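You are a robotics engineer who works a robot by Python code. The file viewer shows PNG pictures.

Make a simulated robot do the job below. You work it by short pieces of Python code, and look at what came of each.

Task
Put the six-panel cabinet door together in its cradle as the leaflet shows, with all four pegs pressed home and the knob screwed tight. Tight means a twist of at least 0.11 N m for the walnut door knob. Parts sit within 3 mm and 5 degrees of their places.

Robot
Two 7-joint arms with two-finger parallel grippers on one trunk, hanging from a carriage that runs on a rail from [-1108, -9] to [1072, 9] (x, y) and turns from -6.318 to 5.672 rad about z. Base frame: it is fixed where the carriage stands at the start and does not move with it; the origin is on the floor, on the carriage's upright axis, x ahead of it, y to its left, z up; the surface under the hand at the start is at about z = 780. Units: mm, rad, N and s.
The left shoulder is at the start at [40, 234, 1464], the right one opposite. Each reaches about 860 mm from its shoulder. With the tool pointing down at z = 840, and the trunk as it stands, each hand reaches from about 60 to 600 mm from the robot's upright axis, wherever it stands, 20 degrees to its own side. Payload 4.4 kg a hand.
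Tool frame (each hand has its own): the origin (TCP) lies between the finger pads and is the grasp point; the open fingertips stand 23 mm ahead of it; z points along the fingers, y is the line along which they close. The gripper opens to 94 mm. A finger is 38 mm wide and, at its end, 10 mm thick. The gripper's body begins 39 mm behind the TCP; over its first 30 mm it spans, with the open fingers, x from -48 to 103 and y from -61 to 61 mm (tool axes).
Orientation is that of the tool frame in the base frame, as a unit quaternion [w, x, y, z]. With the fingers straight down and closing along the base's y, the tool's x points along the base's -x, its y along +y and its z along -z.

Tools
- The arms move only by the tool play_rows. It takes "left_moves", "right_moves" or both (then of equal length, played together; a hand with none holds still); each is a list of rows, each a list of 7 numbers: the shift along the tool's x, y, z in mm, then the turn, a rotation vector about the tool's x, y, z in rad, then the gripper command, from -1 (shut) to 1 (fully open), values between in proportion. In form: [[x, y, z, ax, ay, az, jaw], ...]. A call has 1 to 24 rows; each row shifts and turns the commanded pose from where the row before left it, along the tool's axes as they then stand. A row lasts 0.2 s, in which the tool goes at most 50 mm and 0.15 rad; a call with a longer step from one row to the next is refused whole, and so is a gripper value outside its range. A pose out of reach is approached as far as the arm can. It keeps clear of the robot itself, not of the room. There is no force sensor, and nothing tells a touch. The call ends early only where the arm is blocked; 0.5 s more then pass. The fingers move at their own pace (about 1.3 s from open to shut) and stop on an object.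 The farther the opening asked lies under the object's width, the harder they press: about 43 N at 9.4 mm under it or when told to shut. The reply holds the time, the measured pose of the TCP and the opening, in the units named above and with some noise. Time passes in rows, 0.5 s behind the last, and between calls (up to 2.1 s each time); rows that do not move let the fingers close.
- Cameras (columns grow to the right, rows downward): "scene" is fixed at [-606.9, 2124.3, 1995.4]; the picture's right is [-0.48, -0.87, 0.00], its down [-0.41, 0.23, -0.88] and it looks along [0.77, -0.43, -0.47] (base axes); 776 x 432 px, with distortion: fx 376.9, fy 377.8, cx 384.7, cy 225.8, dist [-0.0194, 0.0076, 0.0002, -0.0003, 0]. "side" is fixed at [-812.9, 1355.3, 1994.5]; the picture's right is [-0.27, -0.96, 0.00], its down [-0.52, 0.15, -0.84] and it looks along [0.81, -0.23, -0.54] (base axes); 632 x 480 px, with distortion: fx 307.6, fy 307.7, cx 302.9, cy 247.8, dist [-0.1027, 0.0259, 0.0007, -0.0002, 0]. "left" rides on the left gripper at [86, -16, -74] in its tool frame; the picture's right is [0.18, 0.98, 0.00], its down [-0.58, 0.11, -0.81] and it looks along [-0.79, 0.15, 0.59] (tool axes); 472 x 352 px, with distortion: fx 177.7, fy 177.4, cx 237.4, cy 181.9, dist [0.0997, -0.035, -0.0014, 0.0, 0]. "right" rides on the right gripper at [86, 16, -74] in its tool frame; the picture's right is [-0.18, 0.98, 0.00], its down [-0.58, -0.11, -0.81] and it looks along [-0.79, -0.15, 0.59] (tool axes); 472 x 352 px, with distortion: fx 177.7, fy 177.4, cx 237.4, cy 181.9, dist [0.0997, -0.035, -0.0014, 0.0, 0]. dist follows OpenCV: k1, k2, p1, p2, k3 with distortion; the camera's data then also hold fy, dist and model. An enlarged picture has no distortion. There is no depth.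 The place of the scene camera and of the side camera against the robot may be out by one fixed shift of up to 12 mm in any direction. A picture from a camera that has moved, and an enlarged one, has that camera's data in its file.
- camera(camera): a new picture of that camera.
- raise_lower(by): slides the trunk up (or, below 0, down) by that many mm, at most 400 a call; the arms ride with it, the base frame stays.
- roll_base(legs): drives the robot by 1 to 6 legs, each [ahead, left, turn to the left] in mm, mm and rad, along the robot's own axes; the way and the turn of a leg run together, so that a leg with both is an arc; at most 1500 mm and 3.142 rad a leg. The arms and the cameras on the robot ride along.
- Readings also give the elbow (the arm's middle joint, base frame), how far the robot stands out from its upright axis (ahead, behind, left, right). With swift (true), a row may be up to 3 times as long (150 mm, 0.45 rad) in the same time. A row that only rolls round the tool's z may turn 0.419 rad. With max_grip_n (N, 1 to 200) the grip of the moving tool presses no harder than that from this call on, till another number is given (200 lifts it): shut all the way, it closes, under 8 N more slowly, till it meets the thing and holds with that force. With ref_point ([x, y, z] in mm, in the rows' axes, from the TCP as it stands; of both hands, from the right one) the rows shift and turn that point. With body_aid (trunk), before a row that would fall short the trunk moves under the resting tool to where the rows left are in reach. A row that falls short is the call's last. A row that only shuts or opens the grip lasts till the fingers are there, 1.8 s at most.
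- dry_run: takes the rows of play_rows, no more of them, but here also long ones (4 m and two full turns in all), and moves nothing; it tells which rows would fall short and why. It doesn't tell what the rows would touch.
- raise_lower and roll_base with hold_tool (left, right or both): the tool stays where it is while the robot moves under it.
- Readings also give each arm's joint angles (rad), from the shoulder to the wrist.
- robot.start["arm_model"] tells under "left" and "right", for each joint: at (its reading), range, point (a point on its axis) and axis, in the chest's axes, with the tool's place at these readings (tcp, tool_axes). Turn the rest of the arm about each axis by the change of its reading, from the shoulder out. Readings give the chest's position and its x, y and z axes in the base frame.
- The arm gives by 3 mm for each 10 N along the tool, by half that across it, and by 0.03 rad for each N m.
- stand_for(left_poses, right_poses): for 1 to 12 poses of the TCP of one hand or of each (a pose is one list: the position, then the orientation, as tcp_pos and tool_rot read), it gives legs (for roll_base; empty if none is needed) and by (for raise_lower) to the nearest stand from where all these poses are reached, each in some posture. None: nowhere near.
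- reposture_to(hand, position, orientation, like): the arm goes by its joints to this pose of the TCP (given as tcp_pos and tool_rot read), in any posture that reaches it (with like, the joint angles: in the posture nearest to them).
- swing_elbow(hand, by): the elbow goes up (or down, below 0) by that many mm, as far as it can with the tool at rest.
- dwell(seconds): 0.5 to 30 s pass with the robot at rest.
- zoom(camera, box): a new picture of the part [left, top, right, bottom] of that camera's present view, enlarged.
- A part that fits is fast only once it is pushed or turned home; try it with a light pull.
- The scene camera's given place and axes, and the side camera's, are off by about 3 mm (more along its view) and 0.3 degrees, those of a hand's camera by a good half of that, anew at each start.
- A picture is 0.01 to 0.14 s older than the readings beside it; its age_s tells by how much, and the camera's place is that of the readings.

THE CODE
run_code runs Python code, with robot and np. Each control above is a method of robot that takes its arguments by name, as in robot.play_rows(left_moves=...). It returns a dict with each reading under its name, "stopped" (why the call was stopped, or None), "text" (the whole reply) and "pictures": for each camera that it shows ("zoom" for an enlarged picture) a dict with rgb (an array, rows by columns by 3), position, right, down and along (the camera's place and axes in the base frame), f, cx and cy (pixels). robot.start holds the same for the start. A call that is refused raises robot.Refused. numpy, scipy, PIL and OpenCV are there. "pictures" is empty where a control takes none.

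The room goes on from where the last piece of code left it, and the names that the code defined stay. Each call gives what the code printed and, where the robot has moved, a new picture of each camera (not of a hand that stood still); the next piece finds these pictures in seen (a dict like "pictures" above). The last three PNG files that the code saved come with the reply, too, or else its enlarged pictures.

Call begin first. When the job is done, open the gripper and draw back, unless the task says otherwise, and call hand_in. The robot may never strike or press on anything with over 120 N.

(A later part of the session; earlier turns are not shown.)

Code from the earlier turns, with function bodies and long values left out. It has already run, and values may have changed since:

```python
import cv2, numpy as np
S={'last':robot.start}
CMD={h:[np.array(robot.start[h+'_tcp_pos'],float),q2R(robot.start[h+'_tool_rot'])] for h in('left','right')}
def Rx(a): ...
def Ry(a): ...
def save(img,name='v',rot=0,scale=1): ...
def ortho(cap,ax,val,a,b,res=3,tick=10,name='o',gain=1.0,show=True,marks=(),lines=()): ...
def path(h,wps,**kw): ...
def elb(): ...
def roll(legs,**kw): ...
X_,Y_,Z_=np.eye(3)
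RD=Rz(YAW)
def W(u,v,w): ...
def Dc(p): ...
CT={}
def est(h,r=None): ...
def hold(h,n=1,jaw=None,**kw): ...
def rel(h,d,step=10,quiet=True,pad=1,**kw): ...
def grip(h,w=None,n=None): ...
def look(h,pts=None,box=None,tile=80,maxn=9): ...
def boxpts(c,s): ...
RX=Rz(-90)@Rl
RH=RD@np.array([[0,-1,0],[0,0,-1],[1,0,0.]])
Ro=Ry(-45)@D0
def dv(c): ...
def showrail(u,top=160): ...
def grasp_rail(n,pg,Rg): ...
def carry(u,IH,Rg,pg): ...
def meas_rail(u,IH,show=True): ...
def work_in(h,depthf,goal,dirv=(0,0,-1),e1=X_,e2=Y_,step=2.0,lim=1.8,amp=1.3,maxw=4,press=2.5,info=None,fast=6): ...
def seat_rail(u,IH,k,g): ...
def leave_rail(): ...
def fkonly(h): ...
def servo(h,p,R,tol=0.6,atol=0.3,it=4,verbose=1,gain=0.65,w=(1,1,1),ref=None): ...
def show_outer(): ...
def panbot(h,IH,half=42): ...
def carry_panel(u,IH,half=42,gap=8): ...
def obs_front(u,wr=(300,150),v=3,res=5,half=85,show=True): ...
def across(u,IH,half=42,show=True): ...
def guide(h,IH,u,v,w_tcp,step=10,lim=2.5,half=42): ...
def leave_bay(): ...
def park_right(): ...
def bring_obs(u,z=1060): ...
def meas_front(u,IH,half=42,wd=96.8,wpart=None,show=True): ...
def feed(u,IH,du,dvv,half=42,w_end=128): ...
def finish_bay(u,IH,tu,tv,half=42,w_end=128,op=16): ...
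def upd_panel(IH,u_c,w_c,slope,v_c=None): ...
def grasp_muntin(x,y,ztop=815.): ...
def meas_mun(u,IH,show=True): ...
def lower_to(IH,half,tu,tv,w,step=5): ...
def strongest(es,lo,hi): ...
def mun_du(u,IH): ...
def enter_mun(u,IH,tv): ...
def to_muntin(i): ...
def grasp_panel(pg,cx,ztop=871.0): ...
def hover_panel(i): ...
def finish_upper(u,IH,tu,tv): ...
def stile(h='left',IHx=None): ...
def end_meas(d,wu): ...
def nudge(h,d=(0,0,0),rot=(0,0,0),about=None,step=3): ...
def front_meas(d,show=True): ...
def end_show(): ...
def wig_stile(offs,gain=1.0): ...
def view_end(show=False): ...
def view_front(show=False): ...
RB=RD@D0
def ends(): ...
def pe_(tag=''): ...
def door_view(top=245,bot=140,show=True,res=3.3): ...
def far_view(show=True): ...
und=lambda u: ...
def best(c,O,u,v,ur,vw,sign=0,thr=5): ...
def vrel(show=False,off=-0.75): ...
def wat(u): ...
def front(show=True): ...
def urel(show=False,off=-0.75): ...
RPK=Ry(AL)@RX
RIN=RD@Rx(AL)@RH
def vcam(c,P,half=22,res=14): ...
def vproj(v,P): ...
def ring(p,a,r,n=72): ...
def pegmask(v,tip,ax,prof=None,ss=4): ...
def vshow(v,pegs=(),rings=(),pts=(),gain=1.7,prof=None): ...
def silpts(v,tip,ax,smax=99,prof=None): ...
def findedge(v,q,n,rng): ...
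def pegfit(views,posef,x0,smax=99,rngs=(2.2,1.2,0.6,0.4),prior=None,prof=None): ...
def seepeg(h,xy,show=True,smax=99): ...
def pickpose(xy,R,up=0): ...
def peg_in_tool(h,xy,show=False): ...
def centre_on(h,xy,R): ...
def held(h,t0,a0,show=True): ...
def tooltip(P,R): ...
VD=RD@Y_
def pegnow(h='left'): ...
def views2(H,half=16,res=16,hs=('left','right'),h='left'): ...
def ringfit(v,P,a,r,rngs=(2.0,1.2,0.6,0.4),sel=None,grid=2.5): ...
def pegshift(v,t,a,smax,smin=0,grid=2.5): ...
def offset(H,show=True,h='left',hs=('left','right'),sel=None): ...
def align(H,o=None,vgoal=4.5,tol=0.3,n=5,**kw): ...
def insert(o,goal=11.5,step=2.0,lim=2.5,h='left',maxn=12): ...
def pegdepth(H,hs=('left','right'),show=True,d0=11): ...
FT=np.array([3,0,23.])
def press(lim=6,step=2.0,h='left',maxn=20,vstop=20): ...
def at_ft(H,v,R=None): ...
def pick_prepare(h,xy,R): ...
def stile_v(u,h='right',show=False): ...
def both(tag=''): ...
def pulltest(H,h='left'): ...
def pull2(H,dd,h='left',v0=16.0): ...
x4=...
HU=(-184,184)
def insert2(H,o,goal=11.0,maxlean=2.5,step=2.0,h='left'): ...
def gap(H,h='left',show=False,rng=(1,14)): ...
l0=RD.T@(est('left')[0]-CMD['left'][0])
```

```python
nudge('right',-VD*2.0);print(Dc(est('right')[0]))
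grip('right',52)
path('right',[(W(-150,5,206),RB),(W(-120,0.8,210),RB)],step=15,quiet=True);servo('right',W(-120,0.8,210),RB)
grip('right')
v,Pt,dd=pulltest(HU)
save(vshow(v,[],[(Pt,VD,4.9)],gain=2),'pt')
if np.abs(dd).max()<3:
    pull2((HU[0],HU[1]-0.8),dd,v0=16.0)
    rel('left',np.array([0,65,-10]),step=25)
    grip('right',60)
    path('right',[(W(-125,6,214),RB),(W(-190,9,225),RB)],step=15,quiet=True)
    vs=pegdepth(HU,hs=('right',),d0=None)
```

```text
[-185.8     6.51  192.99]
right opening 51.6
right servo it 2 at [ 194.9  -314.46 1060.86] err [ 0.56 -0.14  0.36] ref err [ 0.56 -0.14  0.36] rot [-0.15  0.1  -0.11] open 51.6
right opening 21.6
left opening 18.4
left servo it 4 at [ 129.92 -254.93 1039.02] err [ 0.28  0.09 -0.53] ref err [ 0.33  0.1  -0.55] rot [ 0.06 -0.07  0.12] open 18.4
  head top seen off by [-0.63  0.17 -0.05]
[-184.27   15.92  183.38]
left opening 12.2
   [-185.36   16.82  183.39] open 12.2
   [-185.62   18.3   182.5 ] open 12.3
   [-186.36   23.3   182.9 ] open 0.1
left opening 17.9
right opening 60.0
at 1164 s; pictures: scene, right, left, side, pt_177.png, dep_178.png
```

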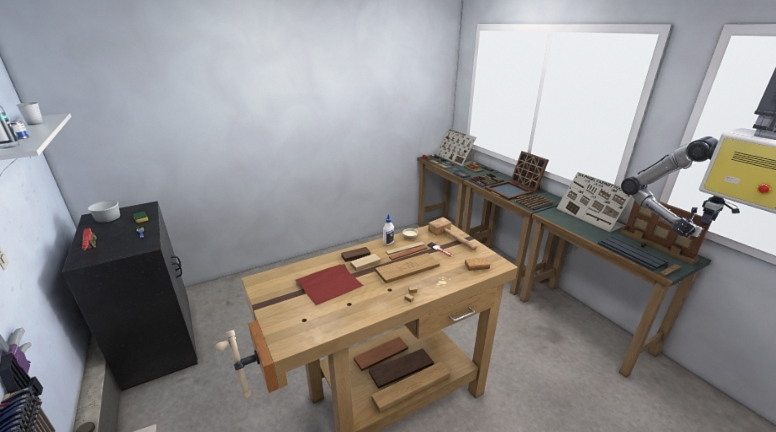

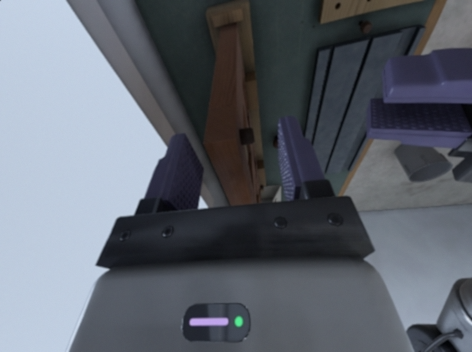

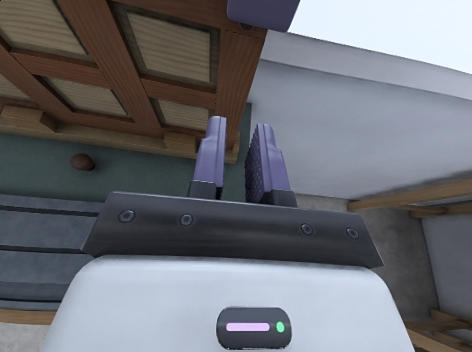

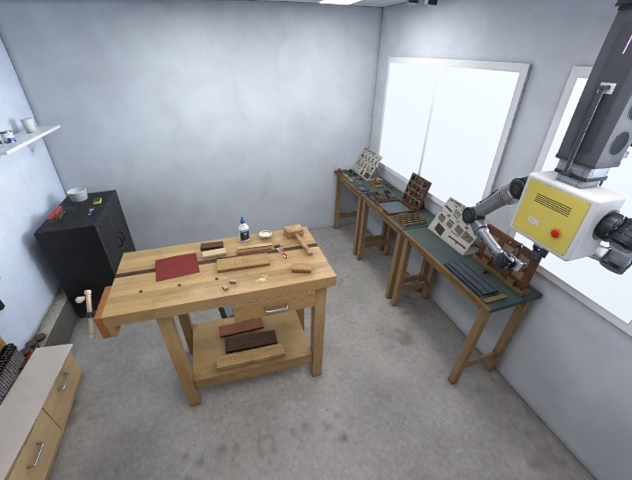

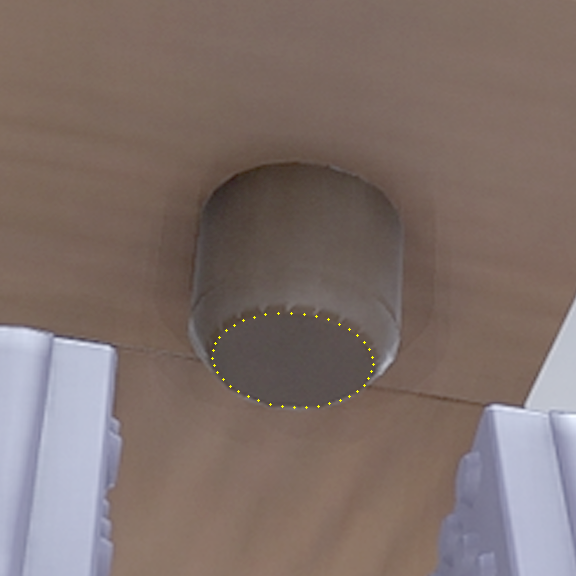

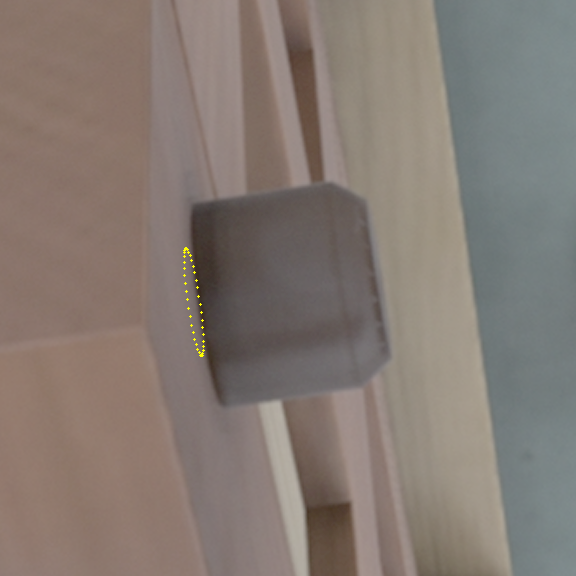

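```python
okr=path('right',[(W(-200,9,250),RB),(np.array([20,-290,1090.]),Ry(-20)@RB),(np.array([-40,-235,1000.]),Ro)],step=30,quiet=True)
grip('right',94)
way=[(np.array([135,-150,965.]),Rx(25)@RH),(np.array([175,-150,935.]),RPK),(np.array([180,-122,880.]),RPK)]
ok=path('left',way,step=30);elb()
xy=pick_prepare('left',x4,RPK)
```

```text
right opening 93.8
left t 1172.3 p [ 180.3 -121.9  879.7] err [ 0.3  0.1 -0.3] rot err(deg) [ 0.32 -0.08 -0.17] open 17.9 J [-0.03  0.98 -1.28  1.91  0.44 -0.63 -0.45] stop None
elbows [470.3, -33.4, 1243.8] [-471.1, -212.2, 1192.0] out [297.0, 94.0, 606.0, 476.0] chest [-59.3, -0.2, 1477.4] trunk [-695.0, 75.0]
  peg at [ 157.65 -121.62] res 0.07
left opening 23.3
left servo it 4 at [ 161.46 -122.48  841.48] err [-1.24 -0.86  0.34] ref err [-1.24 -0.86  0.34] rot [-0.17  0.3  -0.1 ] open 23.3
  peg at [ 157.04 -122.26] res 0.07
at 1176 s; pictures: scene, right, left, side, peg_179.png
```

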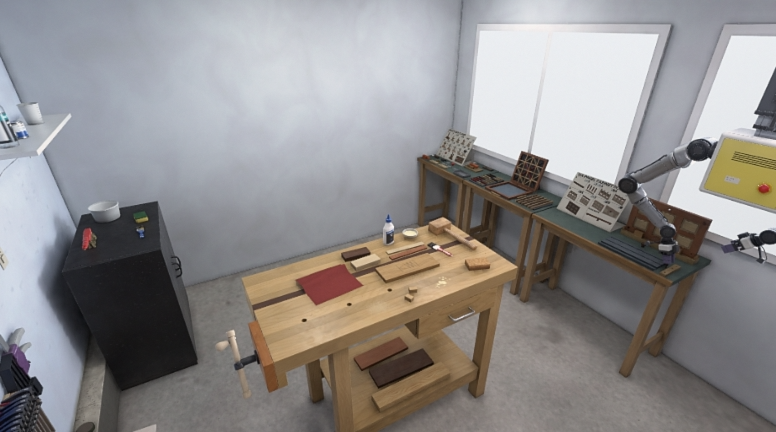

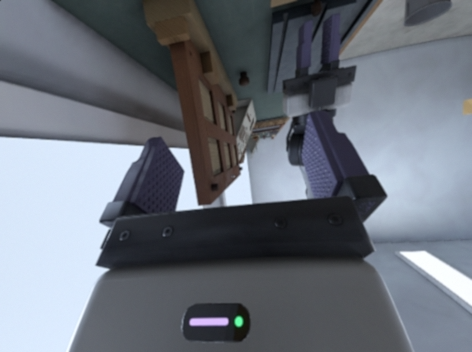

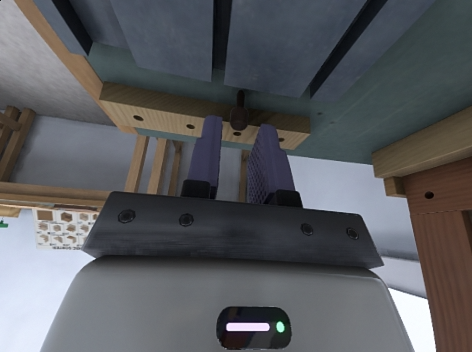

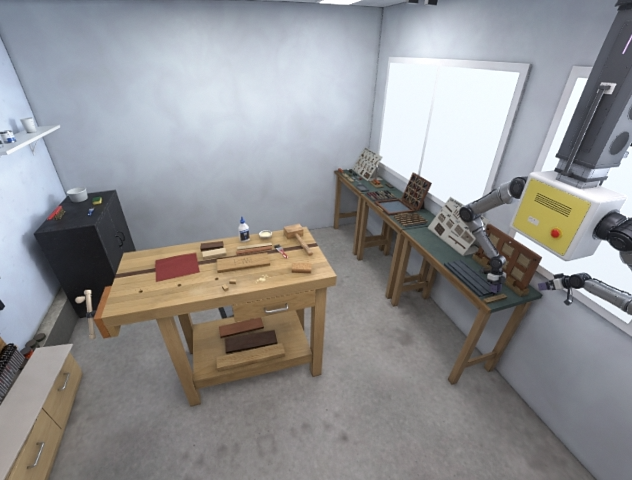

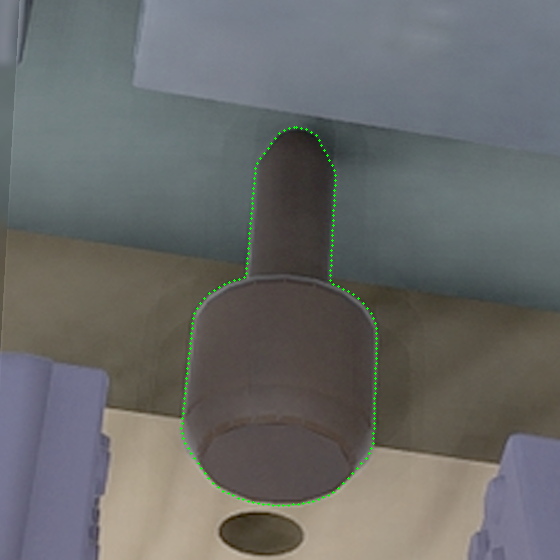

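```python
def peg_in_tool(h,xy,show=False):
    tip=np.array([xy[0],xy[1],780.5]);c=look(h,boxpts(tip+14*Z_,[10,10,16]),tile=80,maxn=1);pe,Re=c['tcp']
    c['pos']=pe+Re@CT[h][0];c['R']=Re@CT[h][1];v=vcam(c,tip+14*Z_,20)
    x,r=pegfit([v],lambda x:(np.array([x[0],x[1],780.5]),Z_),xy,smax=99,rngs=(1.8,1.2,0.6,0.4))
    t=Re.T@(np.r_[x,780.5]-pe);a=Re.T@Z_;print('  peg',x,'res %.2f'%r,'head base in tool',t+18*a)
    if show: save(vshow(v,[(np.r_[x,780.5],Z_)]),'peg')
    return x,t,a
xy,t0,a0=centre_on('left',xy,RPK)
xy,t0,a0=peg_in_tool('left',xy,True)
```

```text
peg [ 156.9  -121.23] res 0.08 head base in tool [ 2.37 -0.   23.13]
  peg [ 156.9  -121.22] res 0.07 head base in tool [ 2.37 -0.01 23.13]
at 1177 s; pictures: scene, left, side, peg_180.png
```

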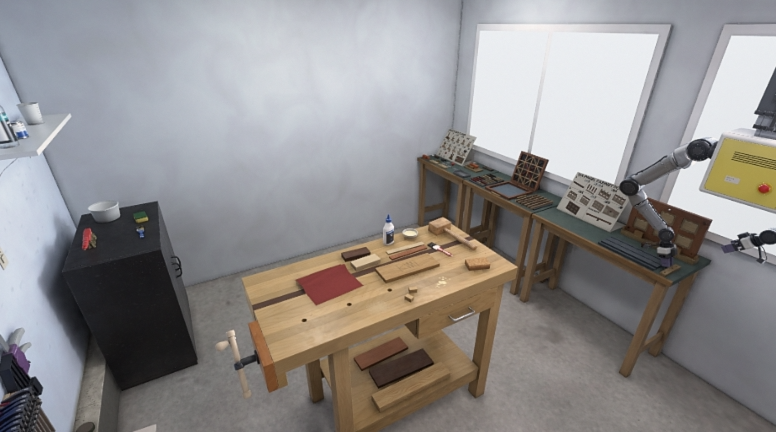

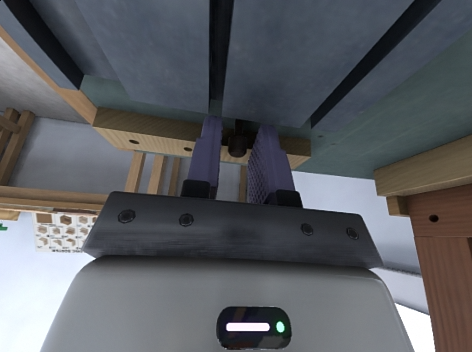

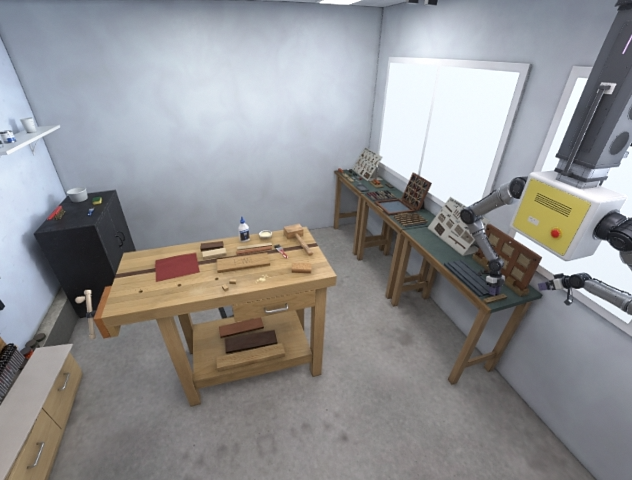

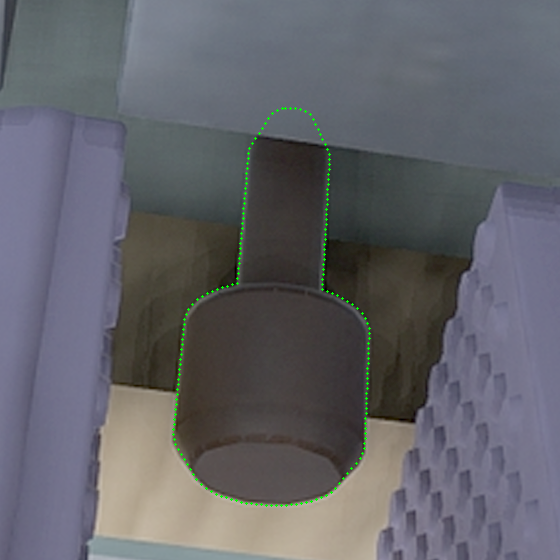

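```python
op=grip('left')
rel('left',(0,0,60),step=15);t1,a1=held('left',t0,a0)
if op>9:
    TIP=t1.copy();AXT=np.array([-np.sin(np.radians(20.3)),a1[1]*0.7,-np.cos(np.radians(20.3))])
    HL=(-184.5,-16)
    way=[(np.array([175,-150,935.]),RPK),(np.array([135,-150,940.]),Rx(25)@RH),(tooltip(W(HL[0],60,HL[1]+30),RIN),RIN),(tooltip(W(HL[0],27,HL[1]+3),RIN),RIN)]
    ok=path('left',way,step=25)
    if ok:
        okr=path('right',[(np.array([15,-238,905.]),Ro)],step=30)
        servo('left',tooltip(W(HL[0],23,HL[1]),RIN),RIN,ref=TIP)
        o=offset(HL)
```

```text
left opening 11.4
  held: shift [ 0.01 -0.31  0.88  0.15] res 0.05 tip [ 8.83 -0.39 39.94] base [ 2.34 -0.32 23.15] angle 21.1 side 0.2
left t 1185.7 p [ 127.7 -249.6  843. ] err [-0.85 -1.47  0.14] rot err(deg) [ 0.1  -0.04 -0.11] open 11.4 J [ 0.14  0.54 -1.63  1.36 -1.19 -1.3  -0.86] stop None
right t 1186.9 p [  15.3 -237.7  905.2] err [0.3 0.3 0.2] rot err(deg) [0.   0.08 0.  ] open 93.8 J [ 0.48  0.36 -1.68  1.59  0.56 -0.44 -0.12] stop None
left servo it 4 at [ 128.76 -252.06  840.34] err [0.17 0.07 0.48] ref err [-0.03  0.08  0.4 ] rot [ 0.11 -0.   -0.28] open 11.4
  tip-hole (u,v,w) [-0.06 12.72  1.32] resid 0.03  est tip [-184.53   23.08  -15.6 ] axis [-0.01  1.   -0.  ]
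at 1189 s; pictures: scene, right, left, side, held_181.png, two_182.png
```

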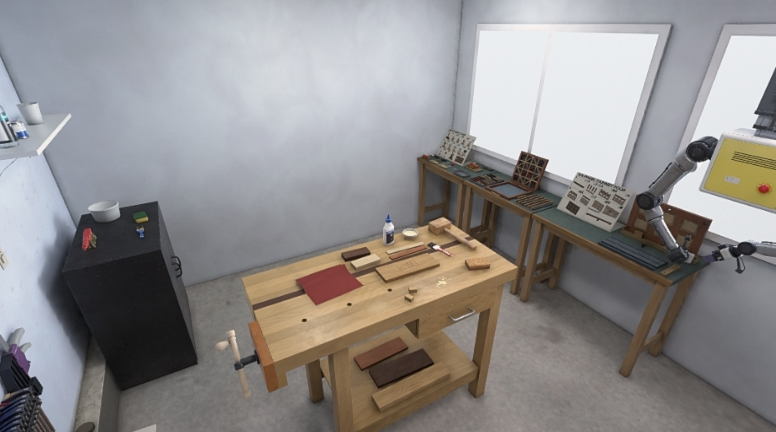

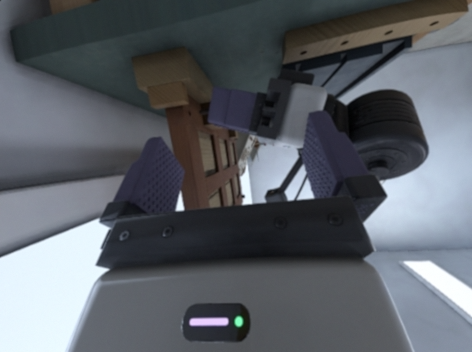

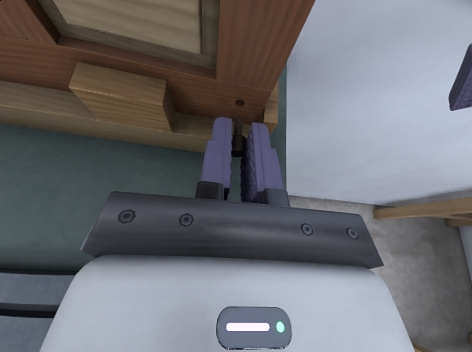

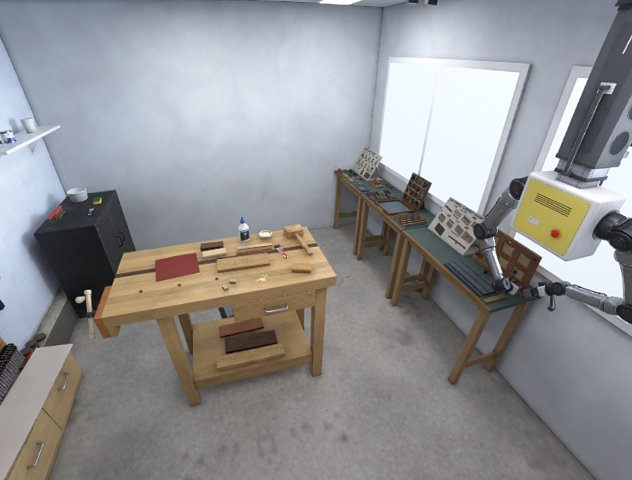

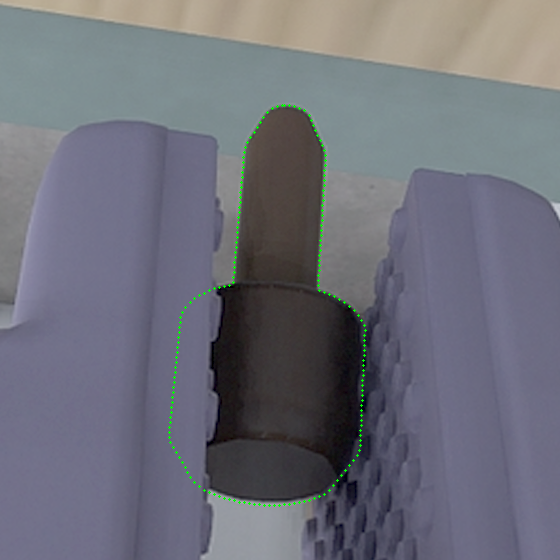

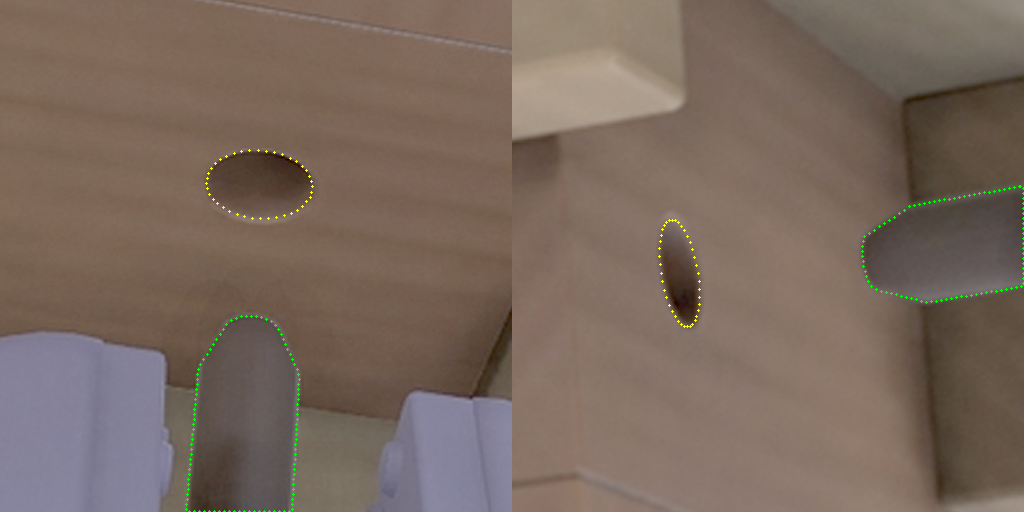

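```python
nudge('left',RD@np.array([-0.6*o[0],-(o[1]-5),-0.7*o[2]]))
o=align(HL,None,vgoal=5,tol=0.5,n=5)
if max(abs(o[0]),abs(o[2]))<0.9:
    dep,lag=insert(o,goal=11.3,lim=3.0)
    print(gap(HL,show=True))
```

```text
tip-hole (u,v,w) [-0.27  5.58  0.13] resid 0.01  est tip [-184.93   15.73  -16.13] axis [-0.01  1.   -0.  ]
   depth -4.2 lateral [-0.28 -0.71] lag [-0.01  0.61 -0.81]
   depth -1.7 lateral [-0.46  0.33] lag [-0.2   0.13  0.19]
   depth -0.4 lateral [-0.84  0.37] lag [-0.55  0.83  0.27]
   depth 1.8 lateral [0.11 0.04] lag [ 0.36  0.59 -0.09]
   depth 3.8 lateral [-0.32 -0.13] lag [-0.1   0.6  -0.19]
   depth 5.1 lateral [ 0.16 -0.55] lag [ 0.39  1.3  -0.46]
   depth 5.6 lateral [-0.32 -0.46] lag [-0.1   2.8  -0.51]
   depth 8.8 lateral [ 0.16 -0.84] lag [ 0.38  1.57 -0.9 ]
   depth 10.4 lateral [-0.09  0.06] lag [ 0.07  2.07 -0.09]
   depth 10.5 lateral [ 0.04 -0.4 ] lag [ 0.25  2.89 -0.53]
   depth 11.2 lateral [ 0.41 -0.61] lag [ 0.68  3.21 -0.55]
2.250000000000001
at 1196 s; pictures: scene, left, side, gap_183.png
```

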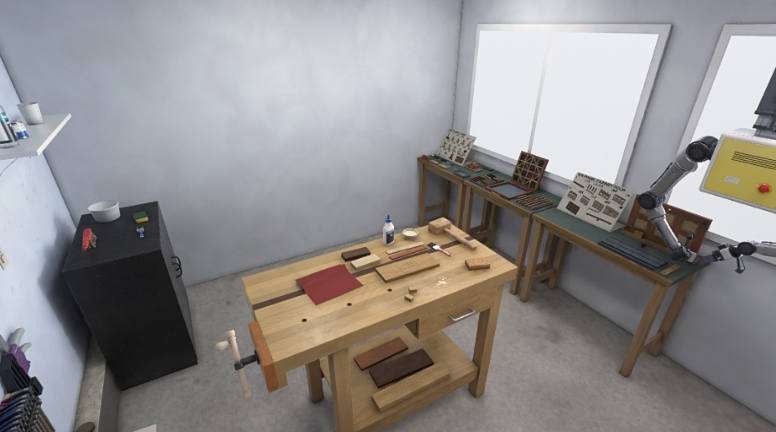

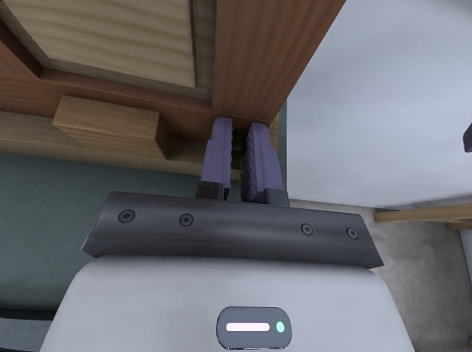

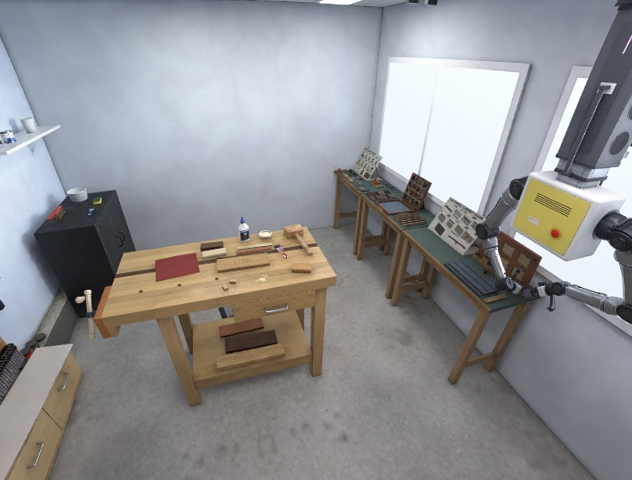

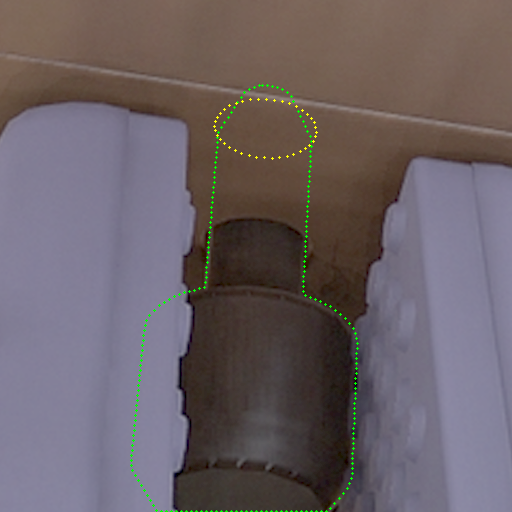

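```python
nudge('left',VD*2.0)
grip('left',17.5);rel('left',VD*24,step=6);grip('left',0)
pe,Re=est('left');print(Dc(pe+Re@FT))
vs=pegdepth(HL,d0=None)
t,lag=press(10.5,step=1.8,maxn=22,vstop=21)
vs=pegdepth(HL,d0=None)
```

```text
left opening 17.4
left opening 0.0
[-185.62   39.93  -16.36]
   fingertip [-184.6    38.56  -15.54] lag [0.97 0.43 0.81]
   fingertip [-185.49   37.02  -15.29] lag [0.1  0.69 1.08]
   fingertip [-185.28   34.35  -15.72] lag [ 0.31 -0.18  0.63]
   fingertip [-184.01   32.81  -15.24] lag [1.58 0.08 1.12]
   fingertip [-185.47   30.01  -15.72] lag [ 0.14 -0.92  0.65]
   fingertip [-185.     29.54  -15.48] lag [0.59 0.41 0.88]
   fingertip [-184.86   30.05  -16.26] lag [0.75 2.71 0.13]
   fingertip [-186.05   28.3   -16.45] lag [-0.45  2.76 -0.07]
   fingertip [-185.87   28.29  -16.88] lag [-0.24  4.55 -0.46]
   fingertip [-185.17   28.16  -15.28] lag [0.44 6.21 1.15]
   fingertip [-185.48   27.27  -15.84] lag [0.16 7.12 0.6 ]
   fingertip [-185.13   27.28  -16.18] lag [0.53 8.93 0.27]
   fingertip [-184.62   23.88  -15.76] lag [0.99 7.33 0.67]
   fingertip [-183.91   22.83  -15.71] lag [1.67 8.09 0.7 ]
   fingertip [-184.12   22.81  -15.95] lag [1.48 9.86 0.48]
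   fingertip [-185.04   22.98  -15.5 ] lag [ 0.63 11.83  0.96]
at 1209 s; pictures: scene, left, side, dep_184.png, dep_185.png
```

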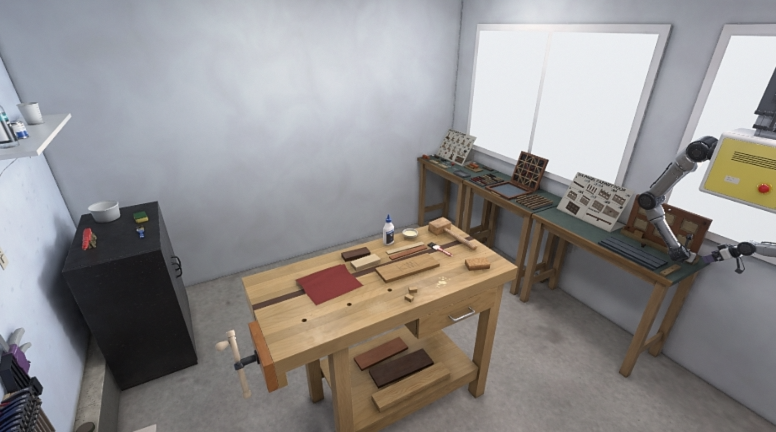

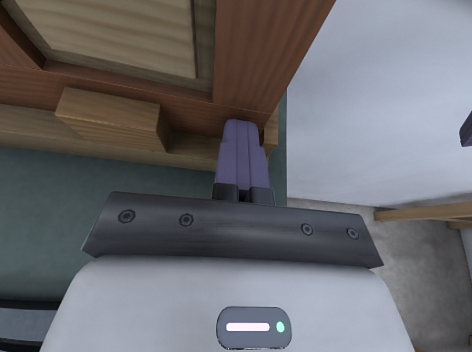

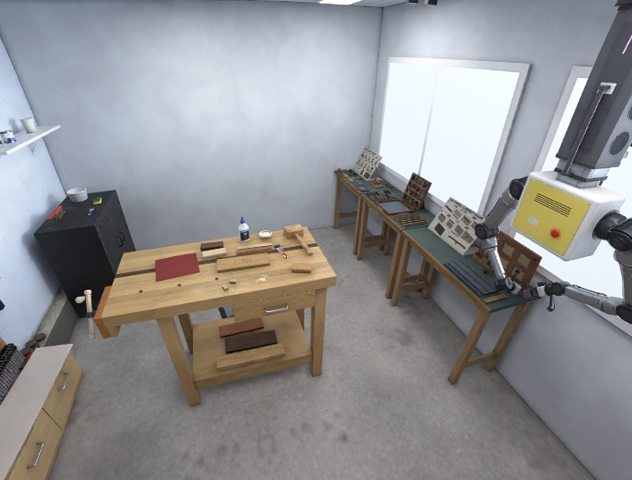

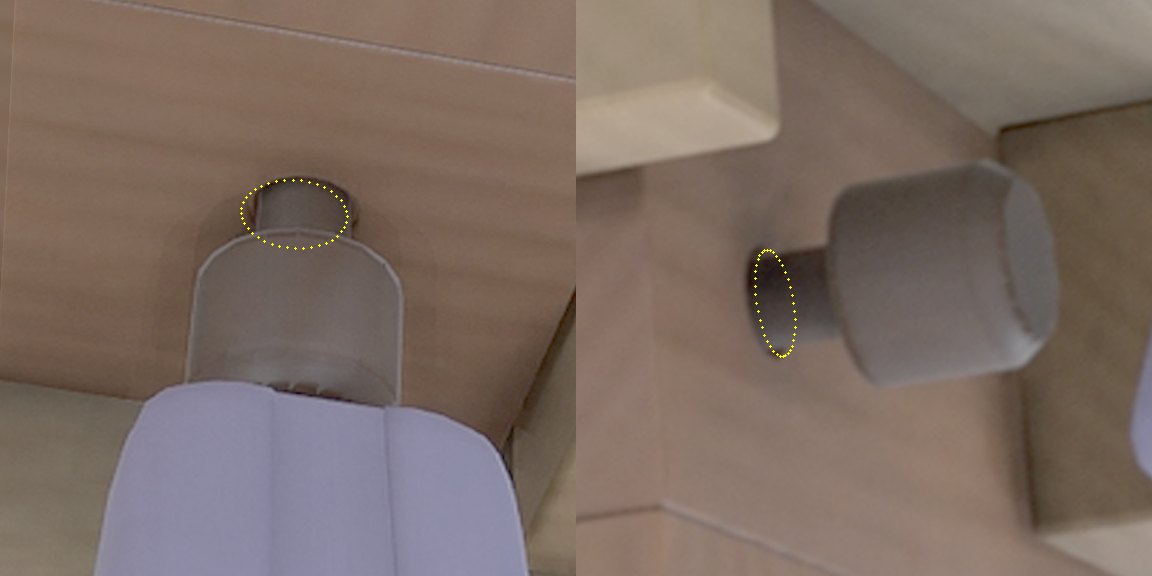

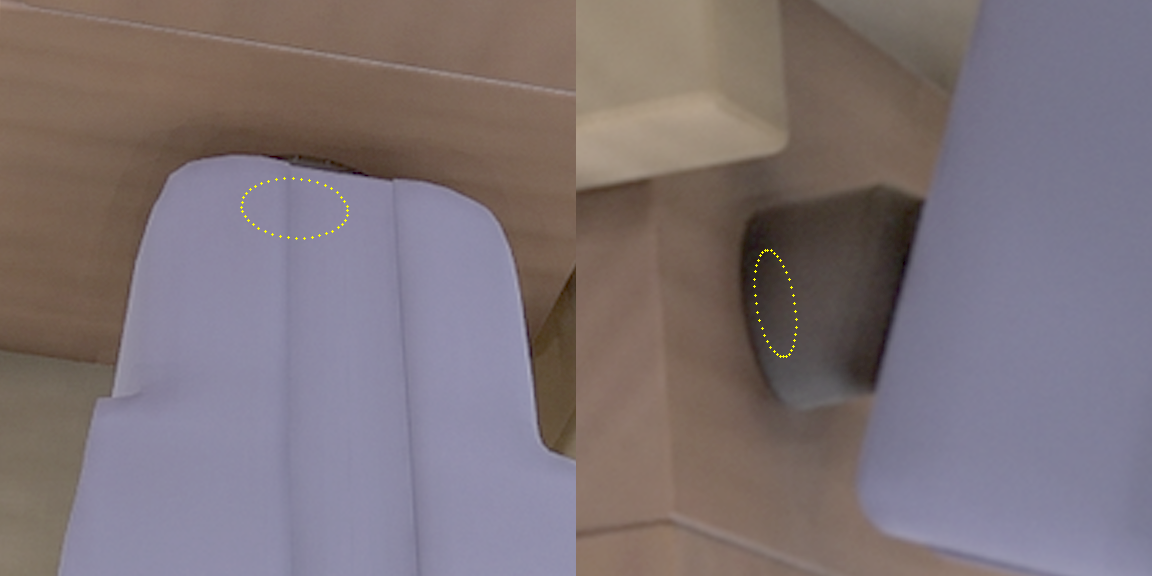

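```python
rel('left',VD*14,step=4);rel('left',VD*14,step=7)
v,Pt,dd=pulltest(HL)
if np.abs(dd).max()<3:
    pull2((HL[0],HL[1]),dd,v0=16.0)
    vs=pegdepth(HL,d0=None)
```

```text
left opening 18.1
left servo it 1 at [ 129.46 -254.72  839.54] err [ 0.31  0.31 -0.01] ref err [ 0.25  0.32 -0.06] rot [ 0.14 -0.03 -0.17] open 18.1
  head top seen off by [ 0.74 -0.8   0.51]
[-184.68   16.66  -15.44]
left opening 12.6
   [-183.77   16.72  -15.14] open 12.6
   [-184.55   22.37  -14.31] open 5.7
left opening 18.6
at 1220 s; pictures: scene, left, side, dep_186.png
```

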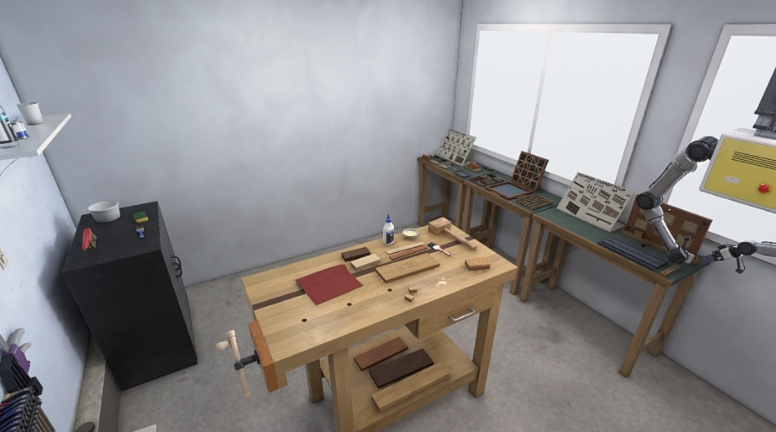

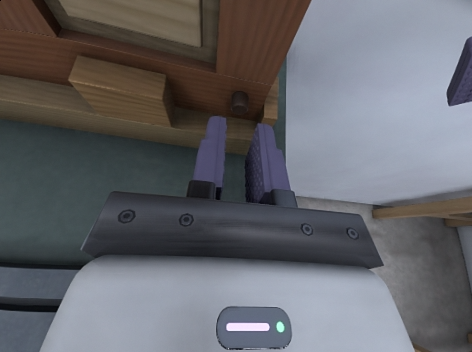

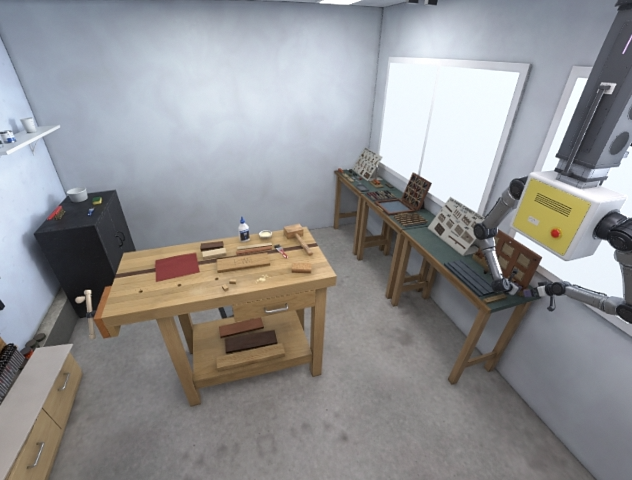

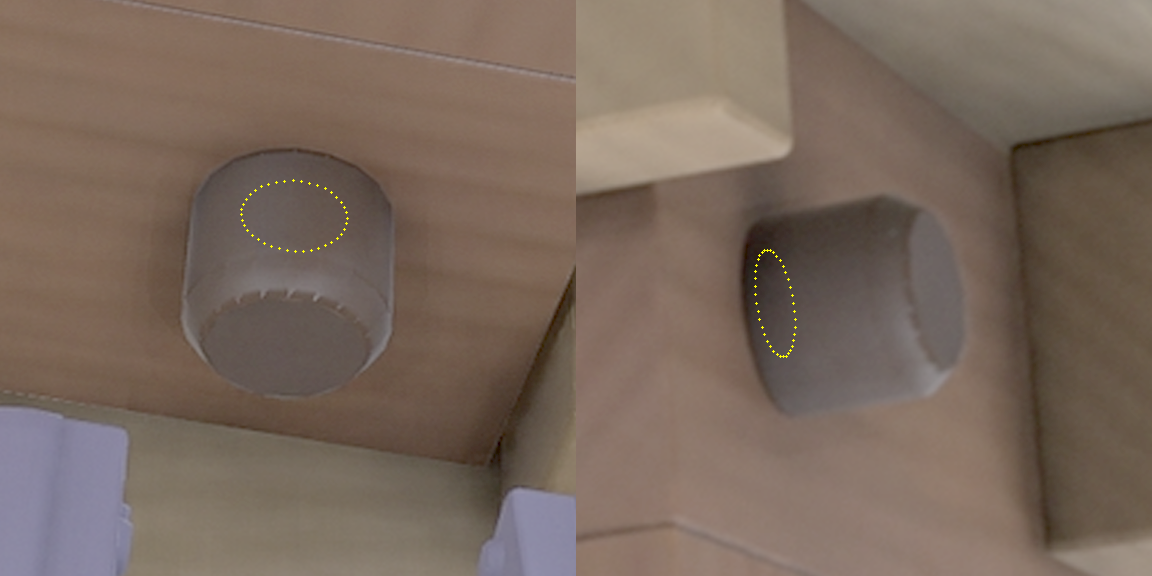

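```python
print([ (j['range']) for j in robot.start['arm_model']['left']['joints']] if 'joints' in robot.start['arm_model']['left'] else robot.start['arm_model']['left'])
ok=path('left',[(at_ft((HL[0],HL[1]+30),70),RIN),(np.array([135,-150,945.]),Rx(25)@RH),(np.array([172,-175,930.]),RX)],step=30,quiet=True)
okr=path('right',[(np.array([-50,-232,1000.]),Ro),(np.array([-130,-235,1100.]),Ry(-20)@RB)],step=30,quiet=True)
if ok and okr:
    roll([[0,185,0]])
    grip('left',60)
    ok=path('left',[(np.array([365,-232,880.]),RX)],step=30)
    ck=look('left',boxpts(np.array([356,-241,795.]),[18,18,18]),tile=80,maxn=2)
    K=np.array([356,-241,780.5]);v=vcam(ck,K+14*Z_,24,13)
    save(vshow(v,[],[(K,Z_,8),(K+18*Z_,Z_,13.5)]),'knob');print(ck['pos'])
```

```text
{'at': [0.72414, 0.08186, -0.77528, 1.35874, 0.55397, -1.83748, 0.76027], 'range': [[-1.15192, 2.96706], [-0.40143, 2.56563], [-2.56563, 2.56563], [0.03491, 2.51327], [-2.86234, 2.86234], [-2.00713, 2.00713], [-3.00197, 3.00197]], 'point': [[40.0, 161.4, 0.0], [40.0, 234.4, 0.0], [114.2, 243.5, -83.9], [305.2, 243.2, -266.1], [394.4, 181.0, -264.3], [549.1, 33.9, -206.0], [549.1, 33.9, -261.0]], 'axis': [[0.0, -1.0, 0.0], [0.7491, 0.0, 0.6624], [-0.6602, -0.0818, 0.7466], [-0.4856, -0.7118, -0.5074], [-0.6991, 0.6647, -0.2635], [-0.6891, -0.7247, 0.0001], [0.0001, 0.0001, 1.0]], 'slides': [False, False, False, False, False, False, False], 'tcp': [549.1, 33.9, -368.0], 'tool_axes': [[-1.0, 0.0, 0.0001], [0.0, 1.0, -0.0001], [-0.0001, -0.0001, -1.0]]}
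None [121.1, -1.0, -1.566]
elbows [619.6, -27.3, 1209.9] [-329.7, -248.3, 1252.6] out [325.0, 94.0, 577.0, 519.0] chest [121.3, 1.9, 1478.8] trunk [-694.0, 76.0]
left opening 60.3
left t 1231.5 p [ 365.4 -229.9  880.6] err [0.4 2.1 0.6] rot err(deg) [-0.    0.23 -0.11] open 60.3 J [ 0.02  0.78 -1.02  1.84  0.43 -1.18 -0.6 ] stop None
[ 450.   -215.57  954.93]
at 1231 s; pictures: scene, right, left, side, knob_187.png
```

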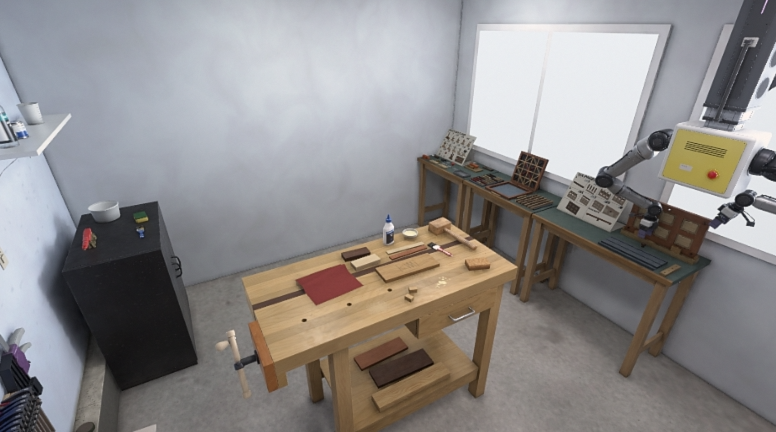

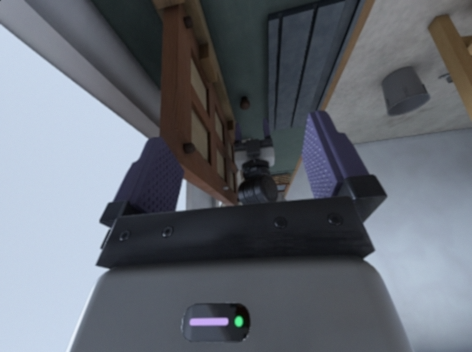

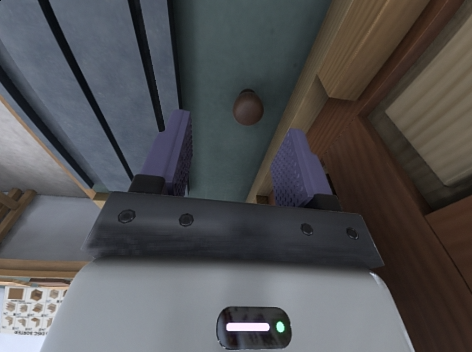

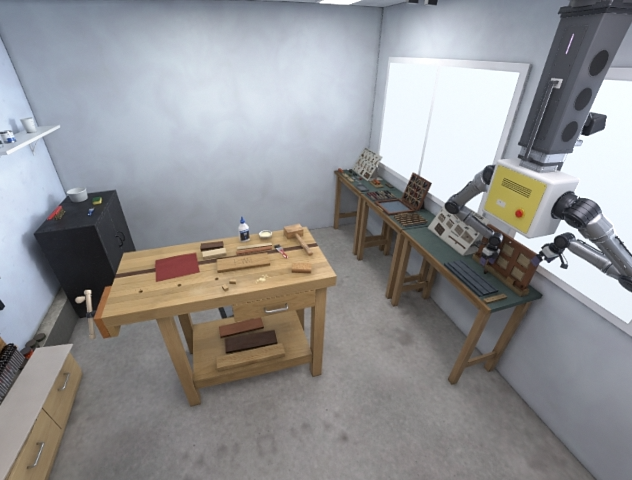

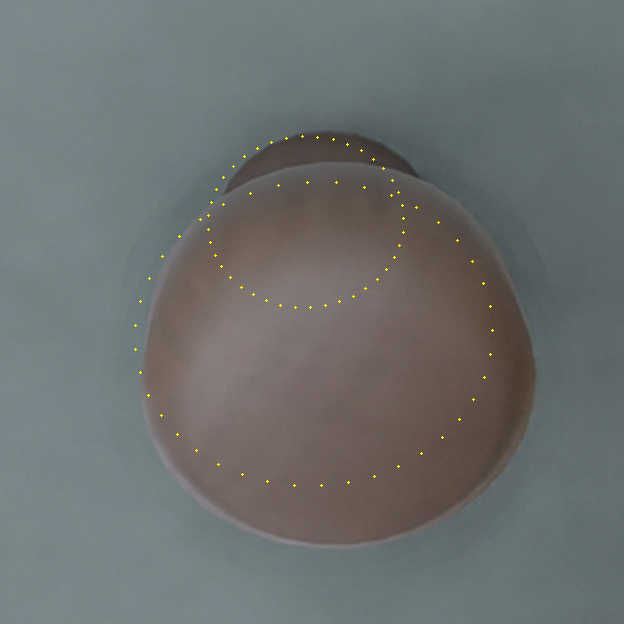

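```python
ok=path('left',[(np.array([410,-226,880.]),Ry(40)@RX),(np.array([410,-226,850.]),Ry(48)@RX)],step=25)
ck2=look('left',boxpts(np.array([356,-241,795.]),[18,18,18]),tile=80,maxn=2);print(ck2['pos'])
ortho(ck2,0,356,(-266,-218),(820,772),res=14,tick=2,gain=1.7)
```

```text
left t 1233.5 p [ 410.  -225.6  849.7] err [ 0.   0.4 -0.3] rot err(deg) [-0.01  0.31  0.26] open 60.3 J [-0.06  0.85 -0.88  1.38  1.98 -0.72 -2.05] stop None
[ 520.99 -210.31  837.15]
at 1233 s; pictures: scene, left, side, o_188.png
```

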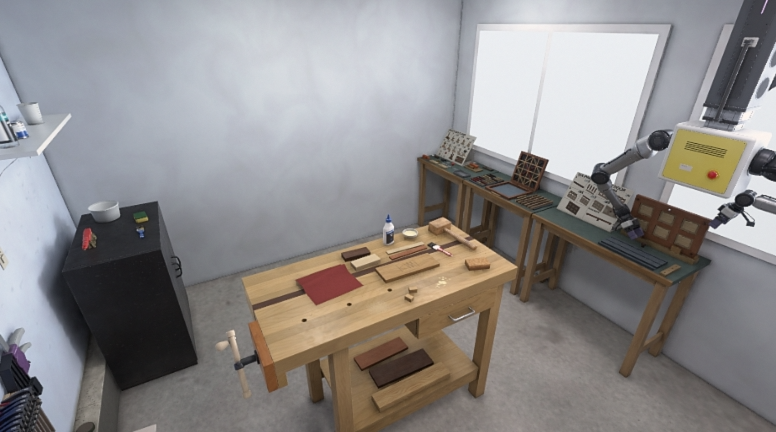

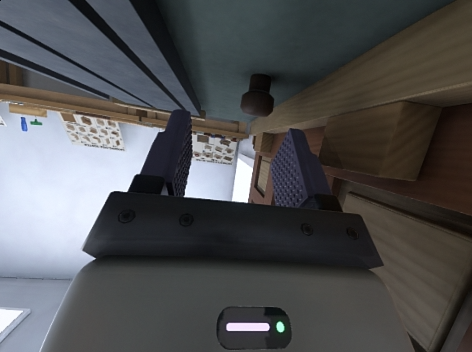

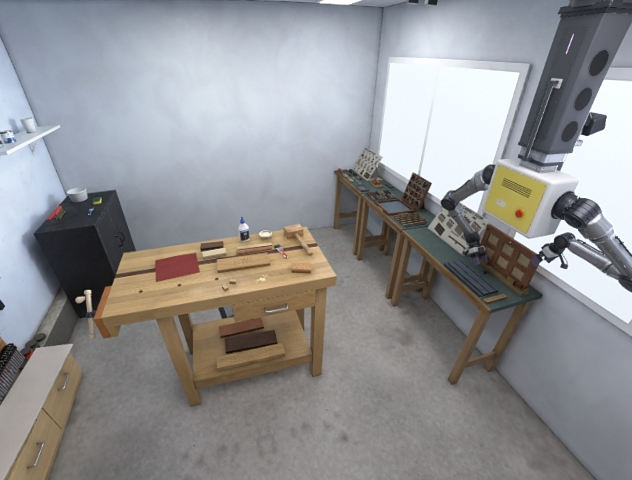

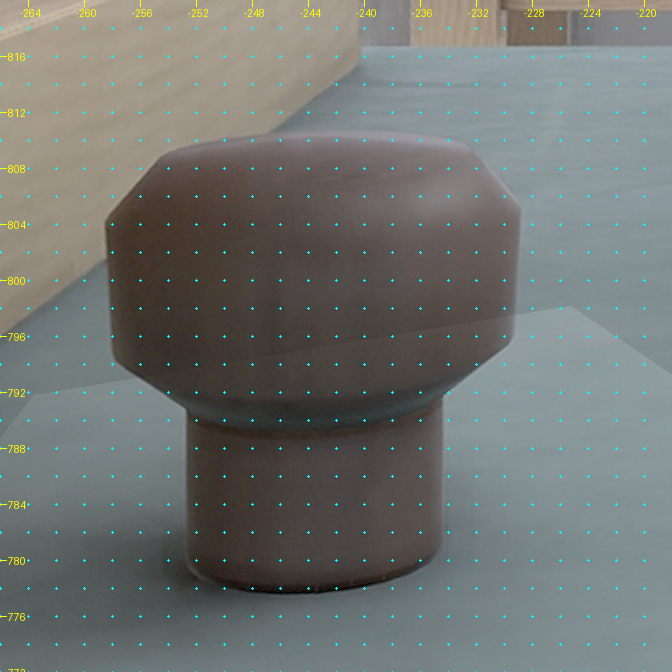

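```python
KN=[(0,8.95),(11,8.95),(15.3,14.0),(23.8,14.5),(28,11.4)]
K=np.array([354.5,-243.5,780.5])
vk=[vcam(c_,K+14*Z_,24,13) for c_ in (ck,ck2)]
for v in vk:
    x,r=pegfit([v],lambda x:(np.array([x[0],x[1],780.5]),Z_),K[:2],prof=KN);print(x,r)
x,r=pegfit(vk,lambda x:(np.array(x),Z_),K,prof=KN);print(x,r)
save(np.hstack([vshow(v,[(x,Z_)],prof=KN) for v in vk]),'knob')
KP=x.copy()
```

```text
[ 355.93 -242.68] 0.08991614668780402
[ 355.27 -243.62] 0.05755654042780164
[ 356.28 -243.36  780.87] 0.059693904205188345
at 1233 s; pictures: knob_189.png
```

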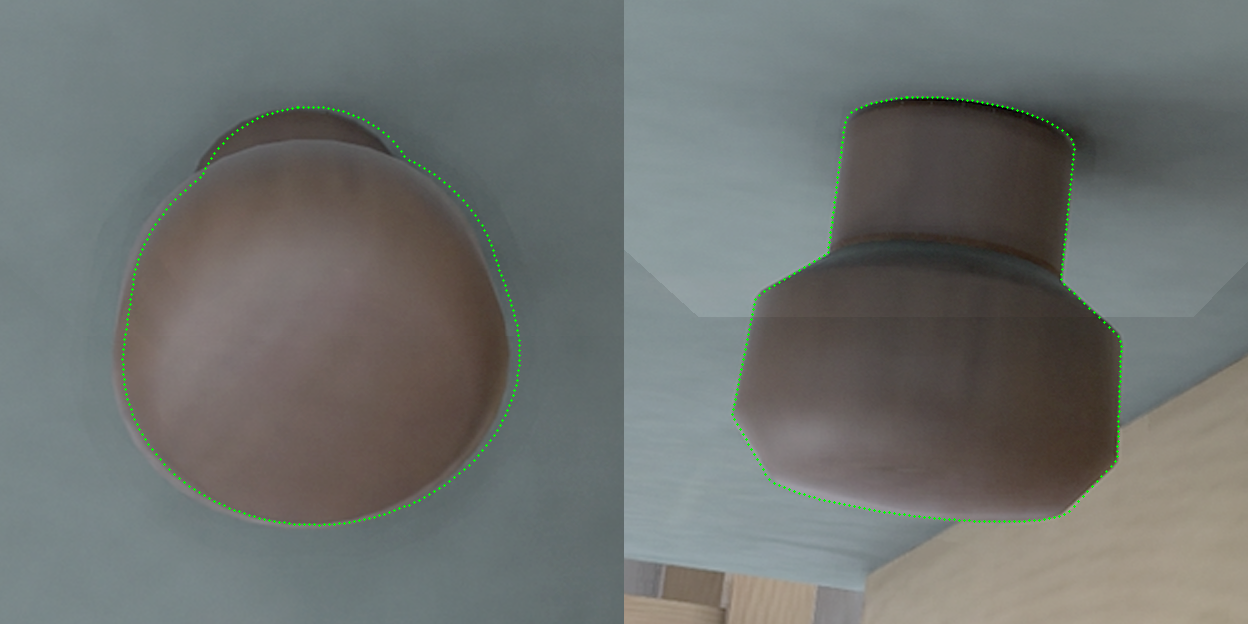

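```python
grip('left',44)
ok=path('left',[(np.array([400,-220,880.]),Ry(30)@RX),(np.array([356,-218,850.]),RX)],step=25)
okr=path('right',[(np.array([-20,-240,1040.]),Ro),(np.array([150,-235,1010.]),Ro)],step=30)
c=look('right',boxpts(np.array([356,-240,970.]),[20,80,150]),tile=100,maxn=6);print(c['pos'])
ortho(c,0,356,(-330,-130),(1150,800),res=2.5,gain=1.7);elb()
```

```text
left opening 44.6
left t 1236.6 p [ 356.5 -215.8  848.6] err [ 0.5  2.2 -1.4] rot err(deg) [-0.11 -0.11 -0.  ] open 44.6 J [ 0.04  0.74 -1.1   1.75  0.38 -1.11 -0.55] stop None
right t 1239.6 p [ 149.8 -232.6 1010.2] err [-0.2  2.4  0.2] rot err(deg) [ 0.15 -0.03 -0.06] open 93.8 J [ 0.48  0.56 -1.55  2.02  0.57 -0.69 -0.1 ] stop None
[  33.21 -215.   1001.2 ]
elbows [588.6, -57.7, 1179.9] [-281.6, -198.7, 1185.5] out [295.0, 94.0, 547.0, 472.0] chest [121.8, -0.4, 1477.1] trunk [-694.0, 76.0]
at 1240 s; pictures: scene, right, left, side, o_190.png
```

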